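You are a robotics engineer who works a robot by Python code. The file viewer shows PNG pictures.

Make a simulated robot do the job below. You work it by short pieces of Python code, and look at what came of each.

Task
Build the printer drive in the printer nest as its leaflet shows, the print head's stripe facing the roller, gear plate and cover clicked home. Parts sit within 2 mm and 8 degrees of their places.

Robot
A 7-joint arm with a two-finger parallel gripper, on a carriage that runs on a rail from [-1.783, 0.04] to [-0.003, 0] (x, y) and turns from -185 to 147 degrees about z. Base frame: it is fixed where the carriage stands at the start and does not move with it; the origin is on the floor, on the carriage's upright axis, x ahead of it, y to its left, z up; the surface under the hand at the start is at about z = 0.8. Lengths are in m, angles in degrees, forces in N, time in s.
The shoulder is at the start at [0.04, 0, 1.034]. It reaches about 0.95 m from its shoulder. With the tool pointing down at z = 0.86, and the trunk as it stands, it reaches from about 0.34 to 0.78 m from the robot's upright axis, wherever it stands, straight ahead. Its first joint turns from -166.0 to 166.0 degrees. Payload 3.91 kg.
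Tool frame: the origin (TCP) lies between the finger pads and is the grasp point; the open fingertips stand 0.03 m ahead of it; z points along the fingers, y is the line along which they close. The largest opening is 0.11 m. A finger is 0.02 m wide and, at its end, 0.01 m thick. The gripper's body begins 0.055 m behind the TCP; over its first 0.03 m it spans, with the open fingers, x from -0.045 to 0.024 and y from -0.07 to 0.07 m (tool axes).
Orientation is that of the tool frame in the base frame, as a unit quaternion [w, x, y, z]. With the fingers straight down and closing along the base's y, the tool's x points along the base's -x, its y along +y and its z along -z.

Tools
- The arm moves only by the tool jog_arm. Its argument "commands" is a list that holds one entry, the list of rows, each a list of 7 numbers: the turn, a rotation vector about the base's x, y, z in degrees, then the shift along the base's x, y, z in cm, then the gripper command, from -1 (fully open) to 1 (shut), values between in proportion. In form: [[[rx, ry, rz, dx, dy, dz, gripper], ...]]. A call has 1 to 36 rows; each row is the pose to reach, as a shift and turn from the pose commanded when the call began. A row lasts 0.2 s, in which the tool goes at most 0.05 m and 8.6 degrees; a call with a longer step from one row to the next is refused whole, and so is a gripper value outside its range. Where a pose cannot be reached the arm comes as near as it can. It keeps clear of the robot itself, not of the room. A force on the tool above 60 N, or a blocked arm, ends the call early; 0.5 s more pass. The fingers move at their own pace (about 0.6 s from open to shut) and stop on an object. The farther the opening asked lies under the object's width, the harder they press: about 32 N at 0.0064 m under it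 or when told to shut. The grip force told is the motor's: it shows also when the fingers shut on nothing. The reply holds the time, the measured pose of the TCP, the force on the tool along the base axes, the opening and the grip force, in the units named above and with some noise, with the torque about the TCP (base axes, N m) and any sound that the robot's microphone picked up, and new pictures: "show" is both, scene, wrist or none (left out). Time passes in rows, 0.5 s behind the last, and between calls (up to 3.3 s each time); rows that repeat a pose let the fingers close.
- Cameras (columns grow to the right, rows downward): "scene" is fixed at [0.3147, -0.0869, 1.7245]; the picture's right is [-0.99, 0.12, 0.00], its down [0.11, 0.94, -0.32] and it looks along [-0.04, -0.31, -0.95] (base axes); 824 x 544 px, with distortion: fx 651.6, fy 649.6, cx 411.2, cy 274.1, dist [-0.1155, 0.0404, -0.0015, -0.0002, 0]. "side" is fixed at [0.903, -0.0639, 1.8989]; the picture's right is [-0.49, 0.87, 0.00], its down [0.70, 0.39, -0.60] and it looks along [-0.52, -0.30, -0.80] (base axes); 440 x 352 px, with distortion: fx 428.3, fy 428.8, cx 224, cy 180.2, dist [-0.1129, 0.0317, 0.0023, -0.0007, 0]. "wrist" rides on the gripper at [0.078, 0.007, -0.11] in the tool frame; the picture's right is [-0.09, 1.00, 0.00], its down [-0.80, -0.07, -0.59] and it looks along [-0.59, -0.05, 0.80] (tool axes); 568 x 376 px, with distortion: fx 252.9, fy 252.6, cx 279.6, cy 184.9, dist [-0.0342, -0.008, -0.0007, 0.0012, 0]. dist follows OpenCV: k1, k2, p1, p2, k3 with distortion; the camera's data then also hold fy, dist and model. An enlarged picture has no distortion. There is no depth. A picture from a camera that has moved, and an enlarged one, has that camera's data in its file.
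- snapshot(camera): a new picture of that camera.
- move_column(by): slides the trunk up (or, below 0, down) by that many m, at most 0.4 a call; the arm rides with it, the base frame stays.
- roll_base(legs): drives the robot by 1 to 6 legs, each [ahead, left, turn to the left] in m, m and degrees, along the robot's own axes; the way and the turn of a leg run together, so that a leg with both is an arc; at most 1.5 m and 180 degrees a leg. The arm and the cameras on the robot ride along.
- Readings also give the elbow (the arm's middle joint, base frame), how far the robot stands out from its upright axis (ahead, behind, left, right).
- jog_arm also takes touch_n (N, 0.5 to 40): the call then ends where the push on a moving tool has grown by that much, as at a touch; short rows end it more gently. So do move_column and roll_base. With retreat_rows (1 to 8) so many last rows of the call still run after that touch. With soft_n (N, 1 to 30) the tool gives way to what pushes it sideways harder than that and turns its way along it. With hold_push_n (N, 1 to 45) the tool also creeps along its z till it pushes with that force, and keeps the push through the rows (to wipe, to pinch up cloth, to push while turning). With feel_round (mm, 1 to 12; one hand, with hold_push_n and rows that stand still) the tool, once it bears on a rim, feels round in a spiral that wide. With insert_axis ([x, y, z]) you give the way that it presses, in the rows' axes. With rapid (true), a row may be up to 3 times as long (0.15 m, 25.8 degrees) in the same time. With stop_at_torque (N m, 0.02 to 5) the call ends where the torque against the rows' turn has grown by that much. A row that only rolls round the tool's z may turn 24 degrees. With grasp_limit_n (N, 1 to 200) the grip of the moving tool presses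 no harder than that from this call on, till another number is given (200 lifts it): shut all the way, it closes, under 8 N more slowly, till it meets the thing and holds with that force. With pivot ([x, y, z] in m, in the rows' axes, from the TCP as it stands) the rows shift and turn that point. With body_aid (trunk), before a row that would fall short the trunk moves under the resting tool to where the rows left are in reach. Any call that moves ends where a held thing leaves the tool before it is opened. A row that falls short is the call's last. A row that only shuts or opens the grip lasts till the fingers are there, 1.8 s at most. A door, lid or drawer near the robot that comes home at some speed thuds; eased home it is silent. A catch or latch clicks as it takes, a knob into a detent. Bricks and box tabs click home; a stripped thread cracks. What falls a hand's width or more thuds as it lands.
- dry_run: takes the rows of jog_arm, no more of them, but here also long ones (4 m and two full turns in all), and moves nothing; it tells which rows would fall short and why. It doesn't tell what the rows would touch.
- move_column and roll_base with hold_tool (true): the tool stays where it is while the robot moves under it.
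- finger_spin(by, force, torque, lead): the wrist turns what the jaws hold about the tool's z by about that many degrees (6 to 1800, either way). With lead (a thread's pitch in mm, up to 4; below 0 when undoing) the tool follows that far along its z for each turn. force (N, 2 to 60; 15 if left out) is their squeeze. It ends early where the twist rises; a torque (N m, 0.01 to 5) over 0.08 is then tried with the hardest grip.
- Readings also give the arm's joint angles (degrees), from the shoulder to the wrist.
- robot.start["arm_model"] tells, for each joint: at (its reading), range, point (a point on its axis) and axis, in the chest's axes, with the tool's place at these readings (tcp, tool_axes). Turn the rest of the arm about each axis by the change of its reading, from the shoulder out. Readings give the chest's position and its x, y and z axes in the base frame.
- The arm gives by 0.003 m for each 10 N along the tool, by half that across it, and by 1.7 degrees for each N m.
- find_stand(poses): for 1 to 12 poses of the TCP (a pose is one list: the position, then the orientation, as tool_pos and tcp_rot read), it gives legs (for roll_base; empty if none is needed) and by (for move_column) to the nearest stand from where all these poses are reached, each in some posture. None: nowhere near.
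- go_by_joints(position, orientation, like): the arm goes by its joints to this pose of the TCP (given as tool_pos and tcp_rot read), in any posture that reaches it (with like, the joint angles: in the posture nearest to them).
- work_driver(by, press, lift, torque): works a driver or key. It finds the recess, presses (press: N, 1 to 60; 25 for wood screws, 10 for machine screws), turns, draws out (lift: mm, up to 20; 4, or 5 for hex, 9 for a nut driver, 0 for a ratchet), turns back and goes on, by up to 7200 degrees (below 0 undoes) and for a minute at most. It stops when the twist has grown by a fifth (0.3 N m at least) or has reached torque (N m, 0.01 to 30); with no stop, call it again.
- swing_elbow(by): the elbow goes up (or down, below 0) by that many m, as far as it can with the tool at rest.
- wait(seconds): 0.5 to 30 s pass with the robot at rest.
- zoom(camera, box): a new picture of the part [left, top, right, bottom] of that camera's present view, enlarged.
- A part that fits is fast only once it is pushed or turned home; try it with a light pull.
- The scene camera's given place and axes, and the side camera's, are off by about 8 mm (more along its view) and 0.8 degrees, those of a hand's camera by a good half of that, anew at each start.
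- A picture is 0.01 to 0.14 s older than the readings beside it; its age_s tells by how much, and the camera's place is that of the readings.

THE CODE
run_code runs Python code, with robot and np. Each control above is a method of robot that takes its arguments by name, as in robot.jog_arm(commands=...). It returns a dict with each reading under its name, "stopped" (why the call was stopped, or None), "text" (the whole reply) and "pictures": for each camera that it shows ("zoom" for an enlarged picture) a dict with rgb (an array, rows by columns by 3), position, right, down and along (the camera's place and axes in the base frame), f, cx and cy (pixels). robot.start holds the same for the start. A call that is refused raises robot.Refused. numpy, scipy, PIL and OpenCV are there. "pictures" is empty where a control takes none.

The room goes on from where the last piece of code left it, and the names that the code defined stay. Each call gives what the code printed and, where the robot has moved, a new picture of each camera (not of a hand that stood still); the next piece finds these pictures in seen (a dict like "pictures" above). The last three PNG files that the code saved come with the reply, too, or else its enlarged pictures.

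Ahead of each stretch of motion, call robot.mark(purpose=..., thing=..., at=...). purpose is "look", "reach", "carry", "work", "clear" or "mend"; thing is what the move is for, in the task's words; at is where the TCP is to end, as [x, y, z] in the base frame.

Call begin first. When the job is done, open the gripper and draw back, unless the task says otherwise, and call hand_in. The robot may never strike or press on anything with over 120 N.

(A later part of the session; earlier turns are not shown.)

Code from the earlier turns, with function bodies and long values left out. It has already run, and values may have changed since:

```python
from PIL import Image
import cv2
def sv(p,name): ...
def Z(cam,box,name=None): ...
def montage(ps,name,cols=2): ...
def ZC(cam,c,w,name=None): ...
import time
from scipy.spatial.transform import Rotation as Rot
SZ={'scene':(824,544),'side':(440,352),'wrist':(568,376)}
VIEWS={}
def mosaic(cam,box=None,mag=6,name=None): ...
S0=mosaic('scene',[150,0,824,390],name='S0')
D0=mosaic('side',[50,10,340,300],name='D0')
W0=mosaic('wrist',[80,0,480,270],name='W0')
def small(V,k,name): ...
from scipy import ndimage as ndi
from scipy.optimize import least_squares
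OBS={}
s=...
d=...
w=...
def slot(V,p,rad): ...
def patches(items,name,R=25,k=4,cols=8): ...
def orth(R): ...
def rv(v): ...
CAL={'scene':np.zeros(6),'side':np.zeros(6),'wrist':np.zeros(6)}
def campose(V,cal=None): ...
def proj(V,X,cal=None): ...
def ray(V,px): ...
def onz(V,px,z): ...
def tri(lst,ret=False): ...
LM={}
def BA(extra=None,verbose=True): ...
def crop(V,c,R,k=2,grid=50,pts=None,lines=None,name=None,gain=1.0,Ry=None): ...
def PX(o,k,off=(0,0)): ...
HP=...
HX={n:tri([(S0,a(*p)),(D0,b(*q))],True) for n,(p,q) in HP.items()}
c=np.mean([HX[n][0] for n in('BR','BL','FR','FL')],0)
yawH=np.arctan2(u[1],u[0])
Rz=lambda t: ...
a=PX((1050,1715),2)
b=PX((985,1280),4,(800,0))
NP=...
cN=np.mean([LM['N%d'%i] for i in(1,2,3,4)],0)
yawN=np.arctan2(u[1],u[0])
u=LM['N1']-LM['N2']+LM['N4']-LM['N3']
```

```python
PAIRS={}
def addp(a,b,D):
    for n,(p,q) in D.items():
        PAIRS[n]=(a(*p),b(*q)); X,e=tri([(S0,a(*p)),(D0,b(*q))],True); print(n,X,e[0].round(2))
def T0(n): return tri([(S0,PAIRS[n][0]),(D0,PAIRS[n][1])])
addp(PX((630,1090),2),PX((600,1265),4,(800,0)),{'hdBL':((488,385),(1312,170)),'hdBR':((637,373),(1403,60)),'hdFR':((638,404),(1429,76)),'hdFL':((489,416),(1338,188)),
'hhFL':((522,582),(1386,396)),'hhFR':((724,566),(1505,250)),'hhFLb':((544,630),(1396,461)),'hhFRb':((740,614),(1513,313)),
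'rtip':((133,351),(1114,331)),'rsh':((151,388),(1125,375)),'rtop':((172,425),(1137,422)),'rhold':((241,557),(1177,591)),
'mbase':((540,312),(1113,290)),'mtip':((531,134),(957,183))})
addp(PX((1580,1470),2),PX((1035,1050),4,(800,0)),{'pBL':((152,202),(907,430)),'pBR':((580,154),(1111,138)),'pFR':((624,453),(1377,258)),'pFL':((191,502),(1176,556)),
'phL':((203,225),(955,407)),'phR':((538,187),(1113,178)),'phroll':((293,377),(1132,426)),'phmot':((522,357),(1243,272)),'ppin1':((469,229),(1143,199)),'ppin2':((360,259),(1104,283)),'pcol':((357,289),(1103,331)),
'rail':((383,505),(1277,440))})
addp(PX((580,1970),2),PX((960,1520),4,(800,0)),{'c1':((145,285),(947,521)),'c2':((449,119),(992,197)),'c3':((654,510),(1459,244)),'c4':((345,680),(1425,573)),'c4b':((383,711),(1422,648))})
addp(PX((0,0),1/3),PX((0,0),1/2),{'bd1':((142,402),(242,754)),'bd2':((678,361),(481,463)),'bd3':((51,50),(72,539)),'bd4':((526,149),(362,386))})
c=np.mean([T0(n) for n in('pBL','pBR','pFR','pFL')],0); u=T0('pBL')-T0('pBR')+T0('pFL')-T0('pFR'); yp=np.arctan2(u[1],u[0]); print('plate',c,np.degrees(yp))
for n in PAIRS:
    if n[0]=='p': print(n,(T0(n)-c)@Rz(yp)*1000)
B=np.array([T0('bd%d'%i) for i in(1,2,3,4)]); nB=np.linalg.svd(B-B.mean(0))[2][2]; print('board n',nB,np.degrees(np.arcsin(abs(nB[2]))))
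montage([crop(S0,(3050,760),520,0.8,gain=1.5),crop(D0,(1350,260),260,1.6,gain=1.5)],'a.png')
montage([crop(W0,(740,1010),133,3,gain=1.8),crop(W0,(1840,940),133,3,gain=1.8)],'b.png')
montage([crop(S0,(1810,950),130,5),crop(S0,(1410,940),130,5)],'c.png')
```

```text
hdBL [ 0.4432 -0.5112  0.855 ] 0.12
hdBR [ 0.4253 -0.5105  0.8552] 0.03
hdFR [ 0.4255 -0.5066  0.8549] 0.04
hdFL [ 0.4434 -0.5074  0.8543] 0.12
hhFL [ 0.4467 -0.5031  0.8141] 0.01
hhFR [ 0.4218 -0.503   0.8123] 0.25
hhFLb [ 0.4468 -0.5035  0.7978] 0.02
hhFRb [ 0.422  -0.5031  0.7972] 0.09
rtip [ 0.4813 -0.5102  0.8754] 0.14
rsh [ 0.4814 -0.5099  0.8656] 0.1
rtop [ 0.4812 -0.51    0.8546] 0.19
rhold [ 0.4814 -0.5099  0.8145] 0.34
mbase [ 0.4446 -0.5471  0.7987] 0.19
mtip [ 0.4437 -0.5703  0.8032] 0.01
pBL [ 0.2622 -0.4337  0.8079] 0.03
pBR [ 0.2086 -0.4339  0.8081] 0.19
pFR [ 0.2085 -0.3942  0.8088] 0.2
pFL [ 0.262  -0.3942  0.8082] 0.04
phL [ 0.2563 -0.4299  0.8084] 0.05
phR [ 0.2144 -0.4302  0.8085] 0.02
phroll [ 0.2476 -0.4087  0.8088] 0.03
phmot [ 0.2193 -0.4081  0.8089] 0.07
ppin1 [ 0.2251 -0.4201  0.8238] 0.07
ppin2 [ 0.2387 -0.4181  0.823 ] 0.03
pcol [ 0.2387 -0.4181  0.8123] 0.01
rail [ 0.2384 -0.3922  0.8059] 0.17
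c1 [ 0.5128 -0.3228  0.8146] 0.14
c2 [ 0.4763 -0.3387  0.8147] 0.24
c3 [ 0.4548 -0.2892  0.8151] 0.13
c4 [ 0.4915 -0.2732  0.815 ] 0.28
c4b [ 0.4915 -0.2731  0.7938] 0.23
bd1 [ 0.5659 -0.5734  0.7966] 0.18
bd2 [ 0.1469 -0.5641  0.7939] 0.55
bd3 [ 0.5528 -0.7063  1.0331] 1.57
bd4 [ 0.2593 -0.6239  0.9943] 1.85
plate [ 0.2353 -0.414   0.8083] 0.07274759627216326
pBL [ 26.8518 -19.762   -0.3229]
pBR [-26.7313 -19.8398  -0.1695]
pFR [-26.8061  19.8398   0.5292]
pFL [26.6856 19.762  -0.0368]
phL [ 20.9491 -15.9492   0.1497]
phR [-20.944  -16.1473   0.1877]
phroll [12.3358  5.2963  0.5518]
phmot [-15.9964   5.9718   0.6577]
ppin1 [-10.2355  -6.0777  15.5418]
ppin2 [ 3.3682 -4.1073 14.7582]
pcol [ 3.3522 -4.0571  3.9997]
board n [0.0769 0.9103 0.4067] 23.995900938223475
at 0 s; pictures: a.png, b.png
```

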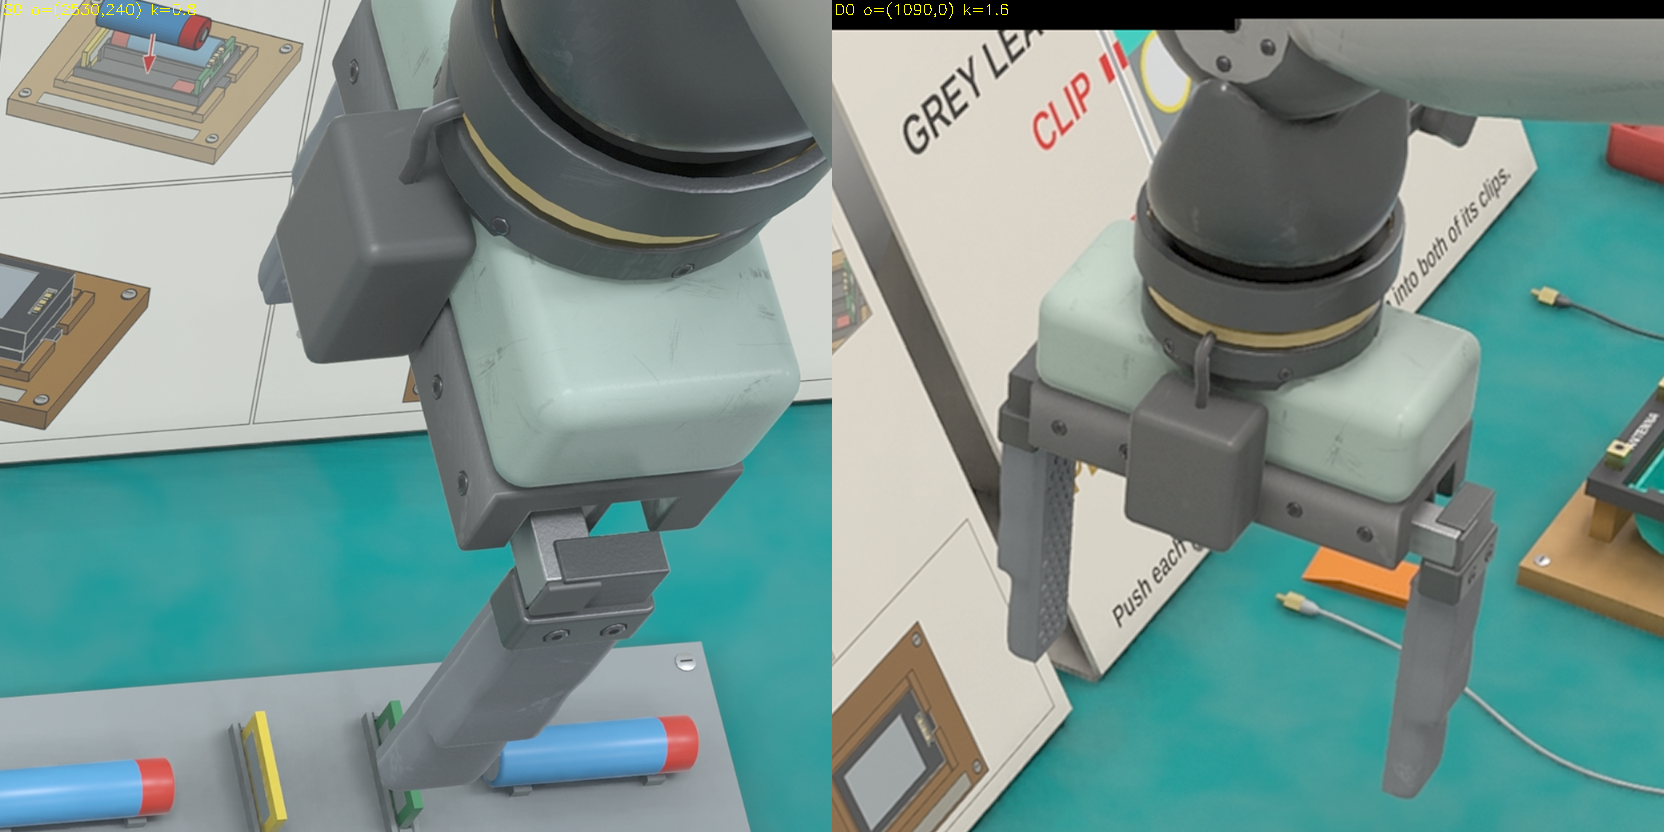

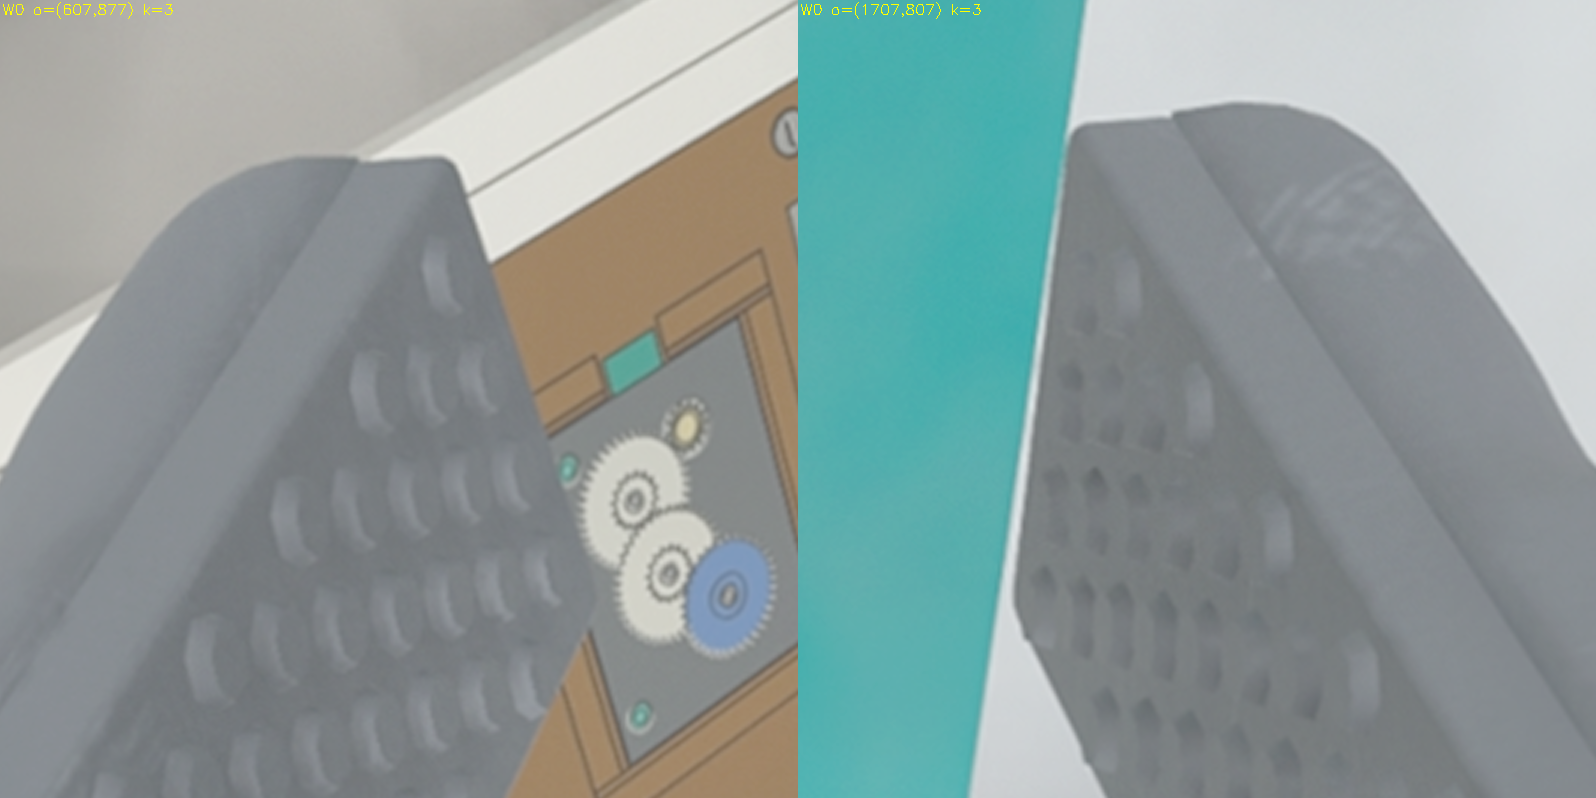

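```python
from scipy.spatial.transform import Slerp
def Rdown(yaw):
    t=np.radians(yaw); x=np.array([np.cos(t),np.sin(t),0]); z=np.array([0,0,-1.]); return np.array([x,np.cross(z,x),z]).T
def qR(q): return Rot.from_quat([q[1],q[2],q[3],q[0]]).as_matrix()
def Rq(R): q=Rot.from_matrix(R).as_quat(); return [q[3],q[0],q[1],q[2]]
CMD=dict(p=np.array([0.0315,-0.4255,1.1528]),R=Rdown(180),w=0.11)
LOG=[]
def gcmd(w): return float(np.clip(1-2*w/0.11,-1,1))
def plan(wps,v=0.2,om=36,blend=2,ease=True):
    """wps: list of (p,R,w[,v]); returns list of poses, corners rounded"""
    P=[CMD['p']];Rs=[CMD['R']];Ws=[CMD['w']];T=[0]
    for wp in wps:
        p,R,w=wp[:3]; vv=wp[3] if len(wp)>3 else v
        p=P[-1] if p is None else np.array(p,float); R=Rs[-1] if R is None else R; w=Ws[-1] if w is None else w
        dt=max(np.linalg.norm(p-P[-1])/vv,np.degrees(Rot.from_matrix(R@Rs[-1].T).magnitude())/om,0.05)
        P.append(p);Rs.append(R);Ws.append(w);T.append(T[-1]+dt)
    P=np.array(P);T=np.array(T); sl=Slerp(T,Rot.from_matrix(np.array(Rs)))
    B=0.2*blend; n=int(np.ceil((T[-1]+B)/0.2-1e-6)); out=[]
    for t in np.arange(1,n+1)*(T[-1]+B)/n:
        ts=np.clip(np.linspace(t-B,t,21),0,T[-1])
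        p=np.array([np.interp(ts,T,P[:,i]).mean() for i in range(3)])
        out.append((p,sl(ts).mean().as_matrix(),np.interp(ts,T,Ws).mean()))
    return out
def rows_of(poses):
    return [[float(x) for x in list(np.degrees(Rot.from_matrix(R@CMD['R'].T).as_rotvec()))+list((p-CMD['p'])*100)+[gcmd(w)]] for p,R,w in poses]
def run(poses,quiet=False,**kw):
    global LAST
    for i in range(0,len(poses),36):
        ch=poses[i:i+36]
        r=robot.jog_arm(commands=[rows_of(ch)],**kw); LAST=r
        CMD.update(p=ch[-1][0].copy(),R=ch[-1][1].copy(),w=ch[-1][2])
        LOG.append((dict(CMD),{k:v for k,v in r.items() if k!='pictures'}))
        if r['stopped']: print('STOPPED',r['stopped']); break
    if not quiet: print('cmd',CMD['p'],'\n'+r['text'])
    return r
def dry(poses):
    for i in range(0,1):
        k=int(np.ceil(len(poses)/36)); ps=poses[::-1][::k][::-1]
        print(len(poses),robot.dry_run(commands=[rows_of(ps)])['text'])
pp=plan([([0.37,-0.40,0.99],Rdown(164),0.095)])
dry(pp)
robot.mark(purpose='reach',thing='printer drive housing',at=[0.527,-0.389,0.865])
r=run(pp)
s_=robot.snapshot(camera='wrist')['pictures']['wrist']; print({k:v for k,v in s_.items() if k!='rgb'})
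print((s_['position']-r['tool_pos'])@qR(r['tcp_rot']),(s_['position']-CMD['p'])@CMD['R'],(W0['pos']-[0.0315,-0.4255,1.1528])@Rdown(180))
print(CMD['R'].T@np.array([s_['right'],s_['down'],s_['along']]).T,Rdown(180).T@W0['R'])
```

```text
12 every row is in reach
cmd [ 0.37 -0.4   0.99] 
time: 2.9
tool_pos: [0.3705, -0.3998, 0.9892]
tcp_rot: [-0.001, 0.141, 0.99, -0.002]
wrist_force: [0.2, 0.0, 0.4]
torque: [0.0, -0.01, 0.0]
width: 0.095
gripper_force: 0.1
joint angles: [56.9, 25.5, 8.5, 98.2, -4.6, 56.7, -30.7]
elbow: [0.1496, -0.1636, 1.3598]
joints allow a turn about the tool's z of: [250.0, -180.0]
trunk travel left (down, up): [-0.479, 0.111]
robot x, y, heading: [0.0022, 0.0041, -0.0]
stands out: [0.428, 1.995, 0.229, 0.462]
chest position: [-0.0, -0.0003, 1.034]
chest axes: [[1.0, 0.0, 0.0001], [0.0, 1.0, 0.0], [-0.0001, 0.0, 1.0]]
{'position': array([ 0.2954, -0.3688,  1.101 ]), 'right': array([ 0.3598,  0.933 , -0.003 ]), 'down': array([ 0.751 , -0.2877,  0.5943]), 'along': array([ 0.5536, -0.2161, -0.8042]), 'f': 252.9, 'cx': 279.6, 'cy': 184.9, 'fy': 252.6, 'dist': array([-0.0342, -0.008 , -0.0007,  0.0012,  0.    ]), 'model': 'radial', 'age_s': 0.033}
[ 0.0809  0.0083 -0.1117] [ 0.0803  0.0094 -0.111 ] [ 0.0788  0.0074 -0.1104]
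[[-0.0887 -0.8012 -0.5917]
 [ 0.996  -0.0696 -0.0551]
 [ 0.003  -0.5943  0.8042]] [[-0.0893 -0.8007 -0.5924]
 [ 0.996  -0.0716 -0.0533]
 [ 0.0003 -0.5947  0.8038]]
at 3 s; pictures: scene, wrist, side
```

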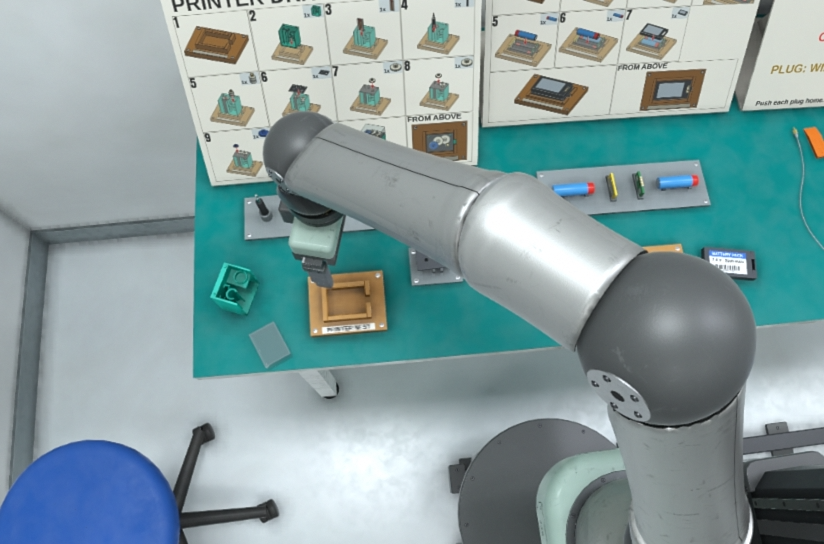

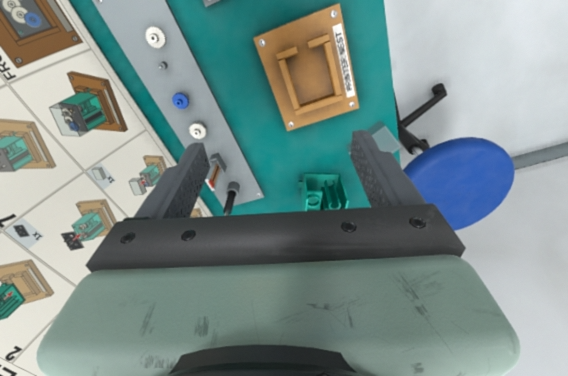

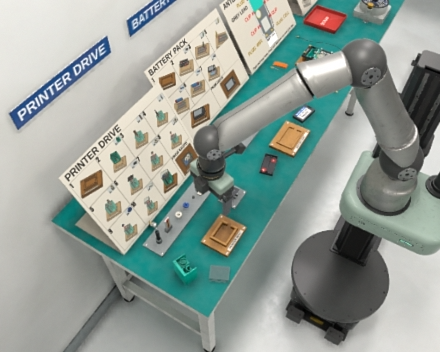

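```python
STOPS={0:dict(cmd=(np.array([0.0315,-0.4255,1.1528]),Rdown(180)),rd=(np.array(robot.start['tool_pos']),qR(robot.start['tcp_rot'])),w=0.11,cam=(W0['pos'],orth(W0['R'])),q=robot.start['joint angles'],chest=robot.start['chest position'],epoch=0)}
for V in(S0,D0,W0): V['stop']=0
EPOCH=[0]
def newstop():
    k=max(STOPS)+1; s_=robot.snapshot(camera='wrist')['pictures']['wrist']
    STOPS[k]=dict(cmd=(CMD['p'].copy(),CMD['R'].copy()),rd=(np.array(LAST['tool_pos']),qR(LAST['tcp_rot'])),w=LAST['width'],cam=(np.array(s_['position']),orth(np.array([s_['right'],s_['down'],s_['along']]).T)),q=LAST['joint angles'],chest=LAST['chest position'],epoch=EPOCH[0])
    return k
INTR={c:robot.start['pictures'][c] for c in SZ}
def rawpx(cam,X):
    V=dict(S0 if cam=='scene' else D0); p,R=campose(V); q=(np.asarray(X)-p)@R; I=INTR[cam]
    K=np.array([[I['f'],0,I['cx']],[0,I['fy'],I['cy']],[0,0,1]])
    return cv2.projectPoints(q.reshape(-1,3),np.zeros(3),np.zeros(3),K,np.array(I['dist']))[0].reshape(-1,2)
def shot(cam,box=None,X=None,m=10,suffix=''):
    k=max(STOPS); W,H=SZ[cam]
    if X is not None:
        P=rawpx(cam,X); lo=P.min(0)-m; hi=P.max(0)+m; c=(lo+hi)/2; h=np.maximum((hi-lo)/2,[W/12,H/12])
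        box=[max(0,c[0]-h[0]),max(0,c[1]-h[1]),min(W,c[0]+h[0]),min(H,c[1]+h[1])]
    if box is None: box=[130,0,430,225]
    V=mosaic(cam,box,name={'scene':'S','side':'D','wrist':'W'}[cam]+str(k)+suffix); V['stop']=k; return V
k=newstop()
W1=shot('wrist',[100,0,450,255])
bx=lambda p:[p+np.array(d) for d in([0,.09,.1],[0,-.09,.1],[0,.07,-.04],[0,-.07,-.04],[.06,0,.1],[-.1,0,.14])]
D1=shot('side',X=bx(CMD['p'])); S1=shot('scene',X=bx(CMD['p']))
small(W1,2,'a.png')
montage([crop(S1,proj(S1,CMD['p']+[0,0.02,0.04]),400,1,gain=1.5),crop(D1,proj(D1,CMD['p']+[0,0,0.05]),200,2,gain=1.5)],'b.png')
```

```text
at 3 s; pictures: a.png, b.png
```

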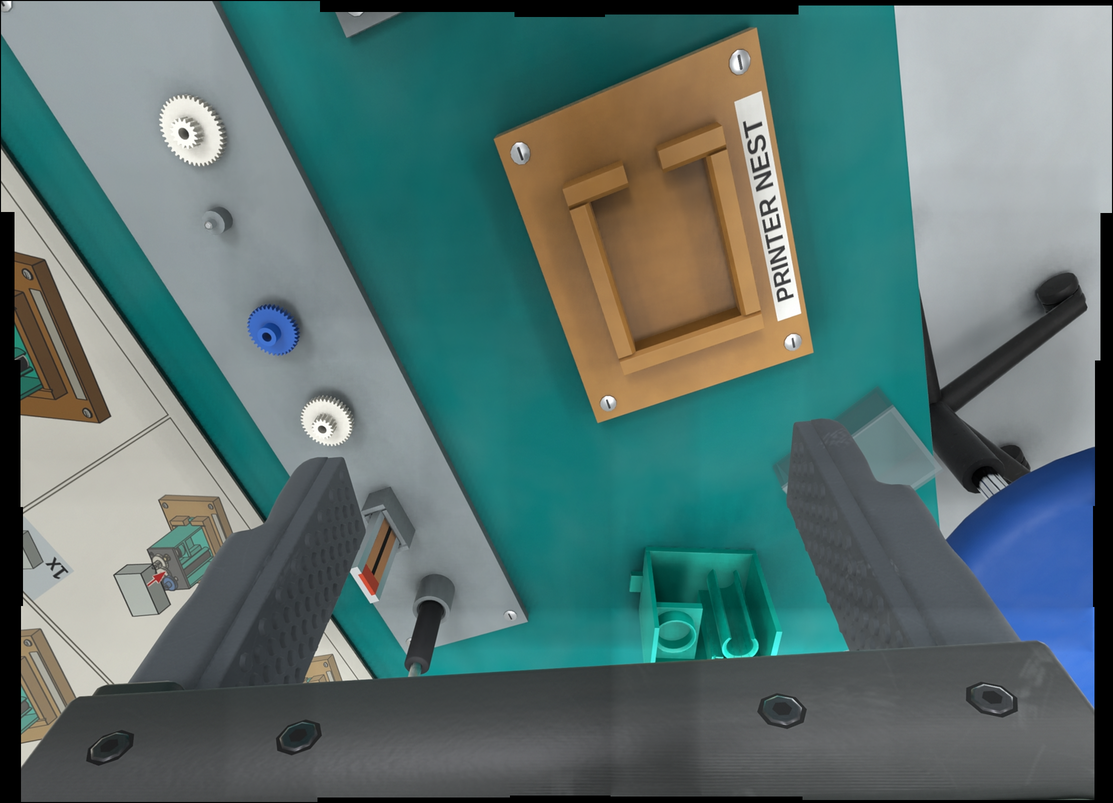

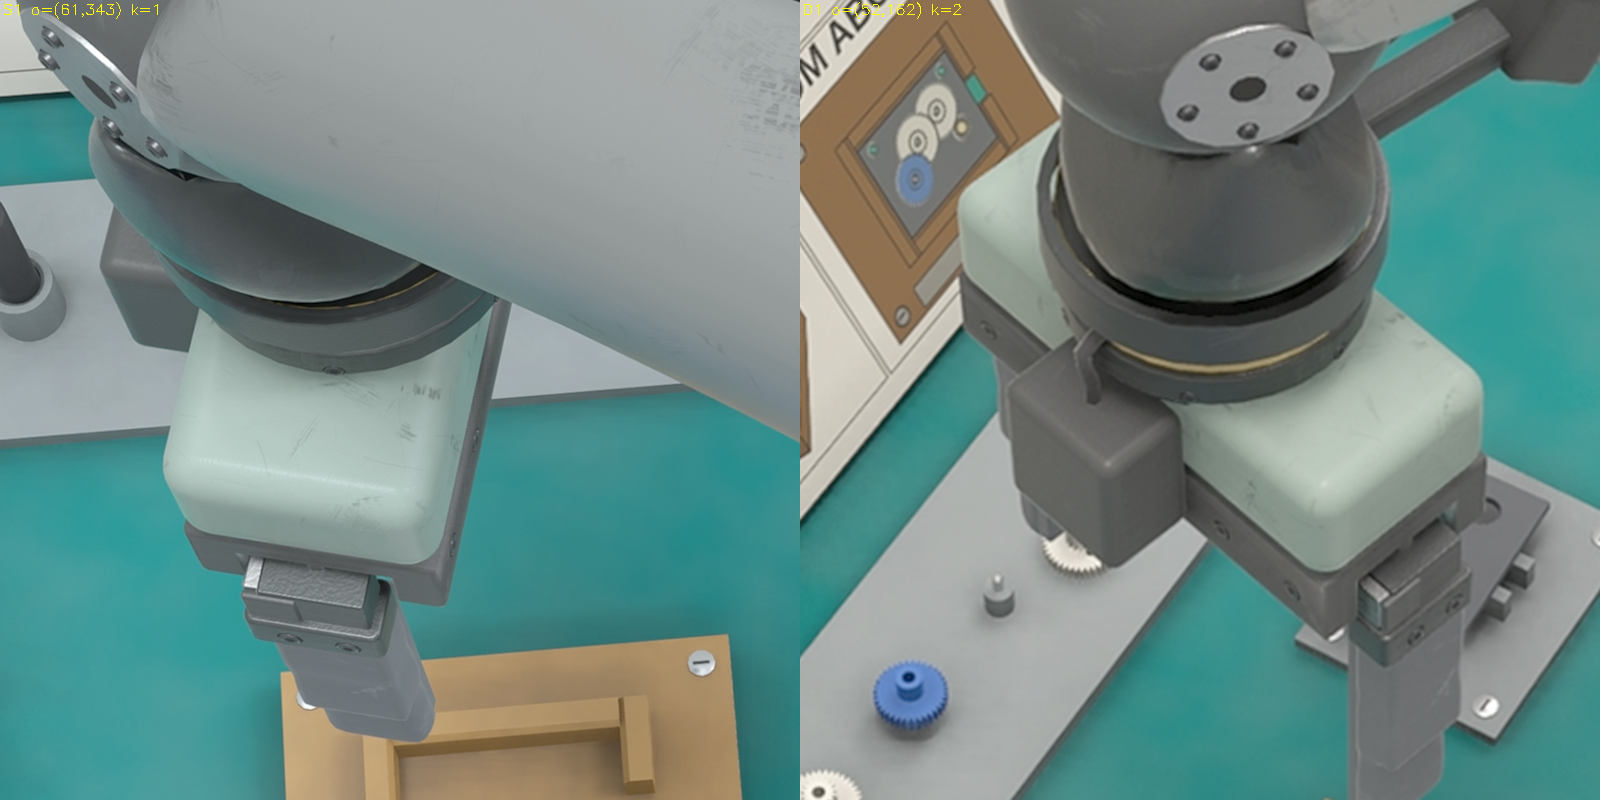

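```python
for n,p in {'N1':(608,403),'N2':(520,153),'N3':(740,62),'N4':(793,342),'T4':(510,616)}.items():
    OBS['W1',n]=slot(W1,np.array(p)*2+1,18 if n[0]=='N' else 11)
a=PX((2530,240),0.8); b=PX((1090,0),1.6,(832,0)); c=PX((61,343),1); d=PX((52,162),2,(800,0)); e=PX((0,0),0.5)
TO={('S0','m0'):a(352,71),('S0','m2'):a(436,386),('S0','m3'):a(462,483),('S0','fP-'):a(557,636),('S0','fP+'):a(614,631),
('D0','m0'):b(1059,427),('D0','m2'):b(1294,510),('D0','m3'):b(1365,534),
('S1','fP-'):c(289,639),('S1','fP+'):c(348,648),
('D1','m0'):d(989,330),('D1','m2'):d(1222,530),('D1','m3'):d(1292,590),('D1','fP-'):d(1415,636),('D1','fP+'):d(1456,603),
('W0','p0'):e(179,751),('W0','p1'):e(367,741),('W0','p2'):e(851,715),('W0','p3'):e(1061,704)}
items=[(VIEWS[v],p,v+n) for (v,n),p in TO.items() if v[0]!='W']
patches(items,'a.png',R=25,k=6,cols=5)
patches([(VIEWS[v],p,v+n) for (v,n),p in TO.items() if v[0]=='W'],'b.png',R=66,k=3,cols=4)
GP={('S0','gA'):(383.3*3,446*3),('S0','gB'):(436*3,441.5*3),('S0','gC'):(525*3,448*3),('S0','peg'):(489*3,438.5*3),
('D0','gA'):(407*2,630*2),('D0','gB'):(429*2,601*2),('D0','gC'):(472*2,563*2),('D0','peg'):(451.5*2,576*2),
('W1','gA'):(322*2,429*2),('W1','gB'):(267*2,337*2),('W1','gC'):(184*2,133*2),('W1','peg'):(209*2,225*2),
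('W0','gB'):(569*2,651*2),('W0','gC'):(569*2,578*2)}
patches([(VIEWS[v],p,v+n) for (v,n),p in GP.items()],'c.png',R=25,k=6,cols=5)
```

```text
at 3 s; pictures: a.png, b.png, c.png
```

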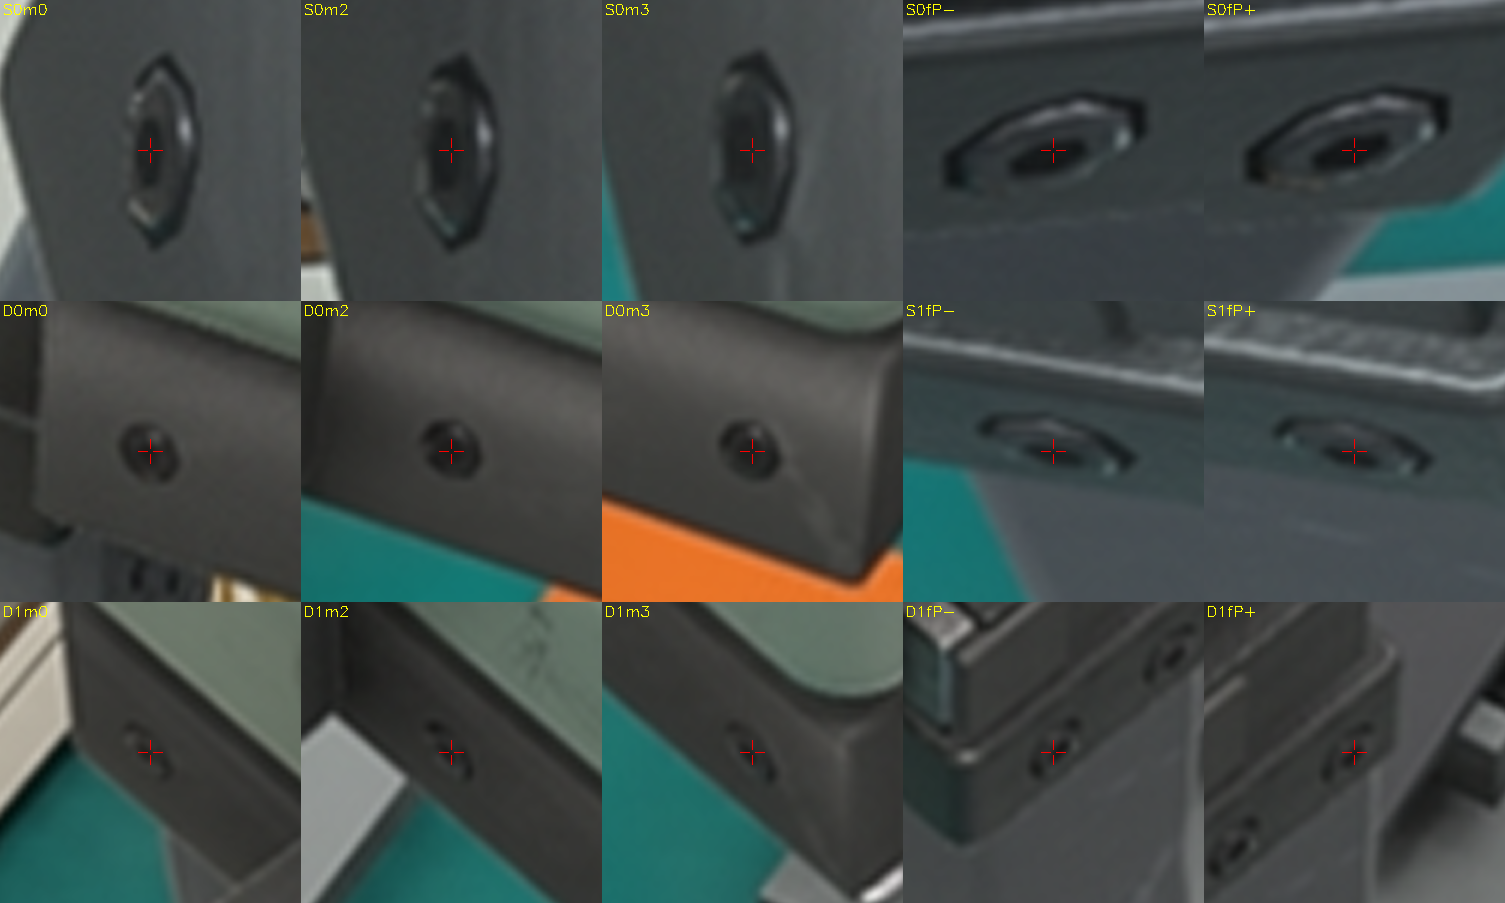

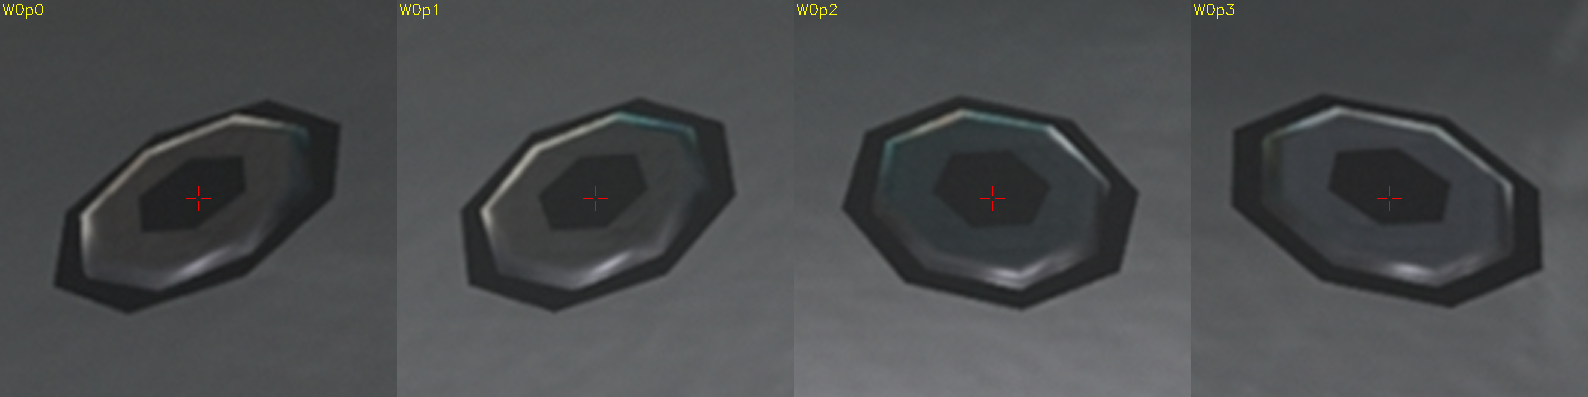

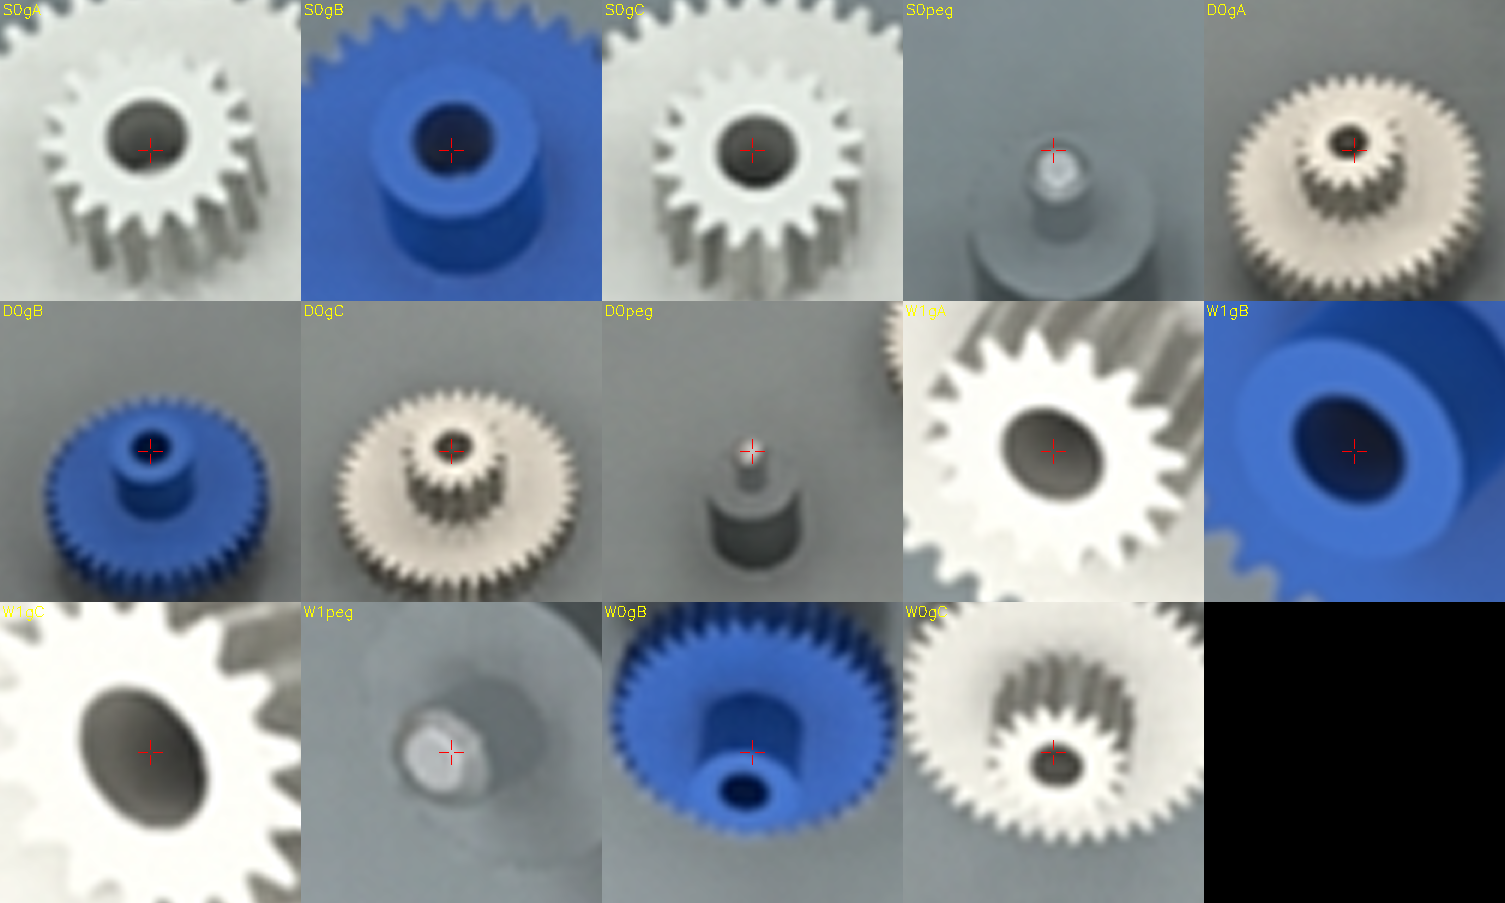

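```python
def fixp(keys,D,picks,R,k,cols):
    S=2*k*R+1
    for i,(key,p) in enumerate(zip(keys,picks)):
        if p is None: del D[key]; continue
        D[key]=np.array(D[key],float)+(np.array(p)-[(i%cols)*S+k*R,(i//cols)*S+k*R])/k
fixp([q for q in TO if q[0][0]!='W'],TO,[(149,155),(446,155),(743,151),(1049,157),(1351,152),(146,450),(448,448),(747,449),(1054,454),(1350,457),(147,751),(448,750),(750,751),(1055,748),(1349,749)],25,6,5)
fixp([q for q in TO if q[0][0]=='W'],TO,[(193,194),(593,191),(991,189),(1390,187)],66,3,4)
fixp(list(GP),GP,[(147,137),(453,141),(757,151),(1057,171),(1348,142),(151,446),(453,446),(750,451),(1052,454),(1349,450),(143,757),(435,760),(744,792),(1057,765)],25,6,5)
OBS.update(GP)
a=PX((607,877),3); b=PX((1707,807),3,(798,0))
TO['W0','cM+']=a(453,155); TO['W0','cM-']=a(598,607); TO['W0','cP+']=b(1070,126); TO['W0','cP-']=b(1011,600)
TP0=dict(sx=(0.0245,0.002),sy1=(0.025,0.01),sy2=(0.045,0.01),sz=(-0.066,0.01),fx=(0.005,0.003),fy=(0.016,0.005),fz=(-0.05,0.01),ca=(0.01,0.001),cl=(0.03,0.001))
TP={k:v[0] for k,v in TP0.items()}
def toolpt(n,w,T):
    if n[0] in 'mp': return np.array([T['sx']*(1 if n[0]=='p' else -1),[-T['sy2'],-T['sy1'],T['sy1'],T['sy2']][int(n[1])],T['sz']])
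    sy=1 if n[1]=='P' else -1; sx=1 if n[2]=='+' else -1
    if n[0]=='f': return np.array([sx*T['fx'],sy*(w/2+T['fy']),T['fz']])
    if n[0]=='c': return np.array([sx*T['ca'],sy*w/2,T['cl']])
HE0=(np.array([0.078,0.007,-0.11]),orth(Rdown(180).T@W0['R']))
HE=[HE0[0].copy(),HE0[1].copy()]; HEd=np.zeros(6); NOMd=np.zeros(6); TD={}
def toolpose(k,d=None):
    d=TD.get(k,np.zeros(6)) if d is None else d; p,R=STOPS[k]['rd']; return p+d[:3],rv(d[3:])@R
def campose(V,cal=None):
    if V['cam']=='wrist':
        p,R=toolpose(V['stop']); return p+R@HE[0],R@HE[1]
    c=CAL[V['cam']]; R=V.get('Ro')
    if R is None: R=V['Ro']=orth(V['R'])
    return V['pos']+R@c[:3], R@rv(c[3:])
lg=lambda R:Rot.from_matrix(R).as_rotvec()
SIG={}
def BA(verbose=True,show=None):
    global HEd,NOMd
    cnt={}
    for v,n in OBS: cnt[n]=cnt.get(n,0)+1
    names=sorted(n for n in cnt if cnt[n]>=2)
    for n in names:
        if n not in LM: LM[n]=tri([(VIEWS[v],p) for (v,m),p in OBS.items() if m==n])
    ix={n:i for i,n in enumerate(names)}; byv={}
    for (v,n),p in OBS.items():
        if n in ix: byv.setdefault(v,[]).append((ix[n],p,SIG.get((v,n),0.4 if len(n)==2 else 0.8)))
    byv={v:tuple(np.array([a[j] for a in l]) for j in range(3)) for v,l in byv.items()}
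    ks=sorted({VIEWS[v]['stop'] for v in byv if v[0]=='W'}|{VIEWS[v]['stop'] for v,n in TO}); tk=list(TP0)
    g1=[ix[n] for n in names if n[0] in 'TGB' and len(n)==2]; g2=[ix[n] for n in names if n[0] in 'NM' and len(n)==2]
    x0=np.concatenate([CAL['scene'],CAL['side'],HEd,NOMd,[TP[t] for t in tk]]+[TD.get(k,np.zeros(6)) for k in ks]+[LM[n] for n in names])
    sg=np.array([.006,.006,.01,.009,.009,.009]*2+[.003,.003,.004,.006,.006,.006]+[.0003]*3+[.003]*3)
    o1=24+len(tk); o2=o1+6*len(ks)
    def setx(x):
        CAL['scene']=x[:6].copy(); CAL['side']=x[6:12].copy(); HE[0]=HE0[0]+x[12:15]; HE[1]=HE0[1]@rv(x[15:18])
        for i,t in enumerate(tk): TP[t]=x[24+i]
        for i,k in enumerate(ks): TD[k]=x[o1+6*i:o1+6*i+6].copy()
    def res(x,det=False):
        setx(x); X=x[o2:].reshape(-1,3); r=[x[:24]/sg,np.array([(TP[t]-TP0[t][0])/TP0[t][1] for t in tk])]; D={}
        for v,(i,p,s) in byv.items():
            e=proj(VIEWS[v],X[i])-p; D[v]=e; r.append((e/s[:,None]).ravel())
        for g in(g1,g2): r.append((X[g,2]-X[g,2].mean())/0.00003)
        Rn=HE0[1]@rv(x[21:24]); tp={k:toolpose(k) for k in ks}
        for k in ks:
            p,R=tp[k]; S=STOPS[k]
            r.append(TD[k]/np.array([.0007]*3+[.003]*3))
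            e=np.r_[p+R@(HE0[0]+x[18:21])-S['cam'][0],lg(R@Rn@S['cam'][1].T)]; D['c%d'%k]=e
            r.append(e/np.array([.0009]*3+[.003]*3))
            r.append(lg(R@S['cmd'][1].T)/.003)
        for (v,n),px in TO.items():
            k=VIEWS[v]['stop']; p,R=tp[k]; e=proj(VIEWS[v],p+R@toolpt(n,STOPS[k]['w'],TP))-px; D[v+n]=e; r.append(e/(1.5 if n[0]=='c' else 0.5))
        if det: return D
        return np.concatenate(r)
    o=least_squares(res,x0,x_scale=0.001,loss='soft_l1',f_scale=2.0,max_nfev=40)
    x=o.x; D=res(x,True); HEd=x[12:18].copy(); NOMd=x[18:24].copy()
    for n in names: LM[n]=x[o2+3*ix[n]:o2+3+3*ix[n]].copy()
    sd=np.sqrt(np.diag(np.linalg.inv(o.jac.T@o.jac)))
    if verbose:
        for c in('scene','side'): print(c,CAL[c][:3]*1000,np.degrees(CAL[c][3:]))
        print('HE',HE[0]*1000,np.degrees(HEd[3:]),'sd',sd[12:15]*1000,{t:round(TP[t]*1000,2) for t in tk})
        print({v:round(float(np.sqrt((e**2).mean())),1) for v,e in D.items() if v in byv or np.abs(e).max()>1})
        print('N1',LM['N1'],'sd',sd[o2+3*ix['N1']:o2+3+3*ix['N1']]*1000,'N size',np.linalg.norm(LM['N1']-LM['N2']).round(5),np.linalg.norm(LM['N1']-LM['N4']).round(5),np.linalg.norm(LM['T1']-LM['T2']).round(5))
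        for k in(ks if show is None else ks[-show:]):
            p,R=toolpose(k); S=STOPS[k]
            print(k,'-rd',(TD[k][:3]*1000).round(2),np.degrees(TD[k][3:]).round(2),'-cmd',((p-S['cmd'][0])*1000).round(2),np.degrees(lg(R@S['cmd'][1].T)).round(2),'-cam',(D['c%d'%k][:3]*1000).round(2),np.degrees(D['c%d'%k][3:]).round(2))
t0=time.time(); BA(); print(time.time()-t0)
for n in('gA','gB','gC','peg','T1','h0BL','h0BR','h0FR','h0FL'): print(n,LM[n])
```

```text
scene [  5.1132 -15.6212   9.205 ] [-0.5251  0.1853 -0.1283]
side [-1.4164 -3.0704 -4.24  ] [-0.4687  0.1493 -0.4166]
HE [  80.2466    9.4844 -116.3081] [-0.1799 -0.3358 -0.3557] sd [0.2002 0.0732 1.0176] {'sx': np.float64(23.18), 'sy1': np.float64(24.94), 'sy2': np.float64(45.46), 'sz': np.float64(-62.46), 'fx': np.float64(5.46), 'fy': np.float64(16.03), 'fz': np.float64(-47.3), 'ca': np.float64(9.58), 'cl': np.float64(30.35)}
{'S0': 0.2, 'D0': 0.4, 'W0': 0.6, 'W1': 0.2, 'W0cM+': 0.9, 'W0cM-': 1.3, 'W0cP-': 2.1}
N1 [ 0.4148 -0.4015  0.8138] sd [0.7789 0.732  1.3479] N size 0.0952 0.07542 0.28397
0 -rd [ 0.29  0.15 -0.54] [ 0.26  0.05 -0.13] -cmd [ 1.69  0.25 -0.14] [ 0.26  0.05 -0.02] -cam [ 2.36 -0.45 -0.37] [ 0.09 -0.03  0.03]
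1 -rd [-2.14  1.28  1.1 ] [0.35 0.06 0.11] -cmd [-1.64  1.48  0.3 ] [ 0.14  0.2  -0.1 ] -cam [ 0.18 -1.41 -0.3 ] [ 0.09  0.09 -0.08]
5.937565088272095
gA [ 0.3795 -0.5119  0.8239]
gB [ 0.3399 -0.5108  0.8241]
gC [ 0.2739 -0.5011  0.8161]
peg [ 0.3002 -0.51    0.8186]
T1 [ 0.5061 -0.5428  0.8066]
h0BL [ 0.5526 -0.3771  0.8624]
h0BR [ 0.5319 -0.4263  0.862 ]
h0FR [ 0.4954 -0.4108  0.8629]
h0FL [ 0.5162 -0.3616  0.8626]
at 3 s; pictures: none, as the robot has not moved
```

```python
TP0['cy']=(0.0003,0.0007); TP['cy']=0.0004
def toolpt(n,w,T):
    if n[0] in 'mp': return np.array([T['sx']*(1 if n[0]=='p' else -1),[-T['sy2'],-T['sy1'],T['sy1'],T['sy2']][int(n[1])],T['sz']])
    sy=1 if n[1]=='P' else -1; sx=1 if n[2]=='+' else -1
    if n[0]=='f': return np.array([sx*T['fx'],sy*(w/2+T['fy']),T['fz']])
    if n[0]=='c': return np.array([sx*T['ca'],sy*(w/2+T['cy']),T['cl']])
BA()
def hpose(pre):
    P={n:LM[pre+n] for n in('BR','BL','FR','FL')}; c=np.mean(list(P.values()),0)
    u=P['BL']-P['BR']+P['FL']-P['FR']; v=P['FL']-P['BL']+P['FR']-P['BR']
    print(c,np.degrees(np.arctan2(u[1],u[0])),np.degrees(np.arctan2(v[1],v[0])),np.linalg.norm(u)/2,np.linalg.norm(v)/2); return c
cH=hpose('h0')
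```

```text
scene [  4.0382 -15.4243   4.419 ] [-0.5388  0.2282 -0.1434]
side [ -2.2392  -2.3206 -10.9443] [-0.4466  0.1804 -0.4421]
HE [  80.7708    9.5109 -117.9863] [-0.0654 -0.3251 -0.3642] sd [0.2421 0.0716 1.139 ] {'sx': np.float64(23.47), 'sy1': np.float64(25.09), 'sy2': np.float64(45.73), 'sz': np.float64(-63.7), 'fx': np.float64(5.49), 'fy': np.float64(16.35), 'fz': np.float64(-48.35), 'ca': np.float64(9.64), 'cl': np.float64(30.49), 'cy': np.float64(0.72)}
{'S0': 0.2, 'D0': 0.3, 'W0': 0.6, 'W1': 0.2, 'W0cM-': 1.3, 'W0cP-': 1.4}
N1 [ 0.416  -0.4012  0.8133] sd [0.7733 0.7428 1.3445] N size 0.09572 0.07582 0.28548
0 -rd [-0.39  0.06 -0.13] [ 0.26 -0.07 -0.13] -cmd [1.01 0.16 0.27] [ 0.26 -0.07 -0.02] -cam [ 1.4  -0.58 -0.09] [ 0.1  -0.07  0.04]
1 -rd [-0.97  1.45  0.65] [ 0.31 -0.06  0.1 ] -cmd [-0.47  1.65 -0.15] [ 0.1   0.09 -0.11] -cam [ 1.08 -1.16 -0.89] [ 0.08  0.05 -0.09]
[ 0.5258 -0.3937  0.8621] 67.13663570690638 156.95428965219526 0.05374897959366959 0.03984043287395591
at 3 s; pictures: none, as the robot has not moved
```

```python
robot.mark(purpose='reach',thing='printer drive housing',at=[0.526,-0.394,0.862])
r=run(plan([([0.526,-0.3942,0.91],Rdown(157.1),0.075)]))
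k=newstop(); W2=shot('wrist',[130,0,430,225])
def boxlines(c,yaw,L,Wd,H):
    R=Rz(np.radians(yaw)) if np.isscalar(yaw) else yaw
    P=[np.array(c)+R@np.array([sx*L/2,sy*Wd/2,0]) for sx,sy in((1,1),(-1,1),(-1,-1),(1,-1),(1,1))]
    Q=[p-R[:,2]*H for p in P]
    return [P,Q]+[[p,q] for p,q in zip(P[:4],Q[:4])]
small(W2,2,'a.png')
crop(W2,proj(W2,cH-[0,0,0.015]),330,2,lines=boxlines(cH,67.1,.054,.04,.062),name='b.png');
```

```text
cmd [ 0.526  -0.3942  0.91  ] 
time: 4.8
tool_pos: [0.5245, -0.3955, 0.9087]
tcp_rot: [0.002, 0.197, 0.98, 0.002]
wrist_force: [-0.3, 0.2, 0.4]
torque: [0.0, -0.04, -0.03]
width: 0.0757
gripper_force: 0.1
joint angles: [43.1, 46.2, 6.4, 75.5, -5.2, 58.5, -13.2]
elbow: [0.2599, -0.2013, 1.2722]
joints allow a turn about the tool's z of: [220.0, -180.0]
trunk travel left (down, up): [-0.479, 0.111]
robot x, y, heading: [0.0022, 0.0041, -0.0]
stands out: [0.583, 1.995, 0.229, 0.456]
chest position: [-0.0, -0.0002, 1.034]
chest axes: [[1.0, 0.0, 0.0001], [0.0, 1.0, 0.0], [-0.0001, 0.0, 1.0]]
at 5 s; pictures: scene, wrist, side, a.png, b.png
```

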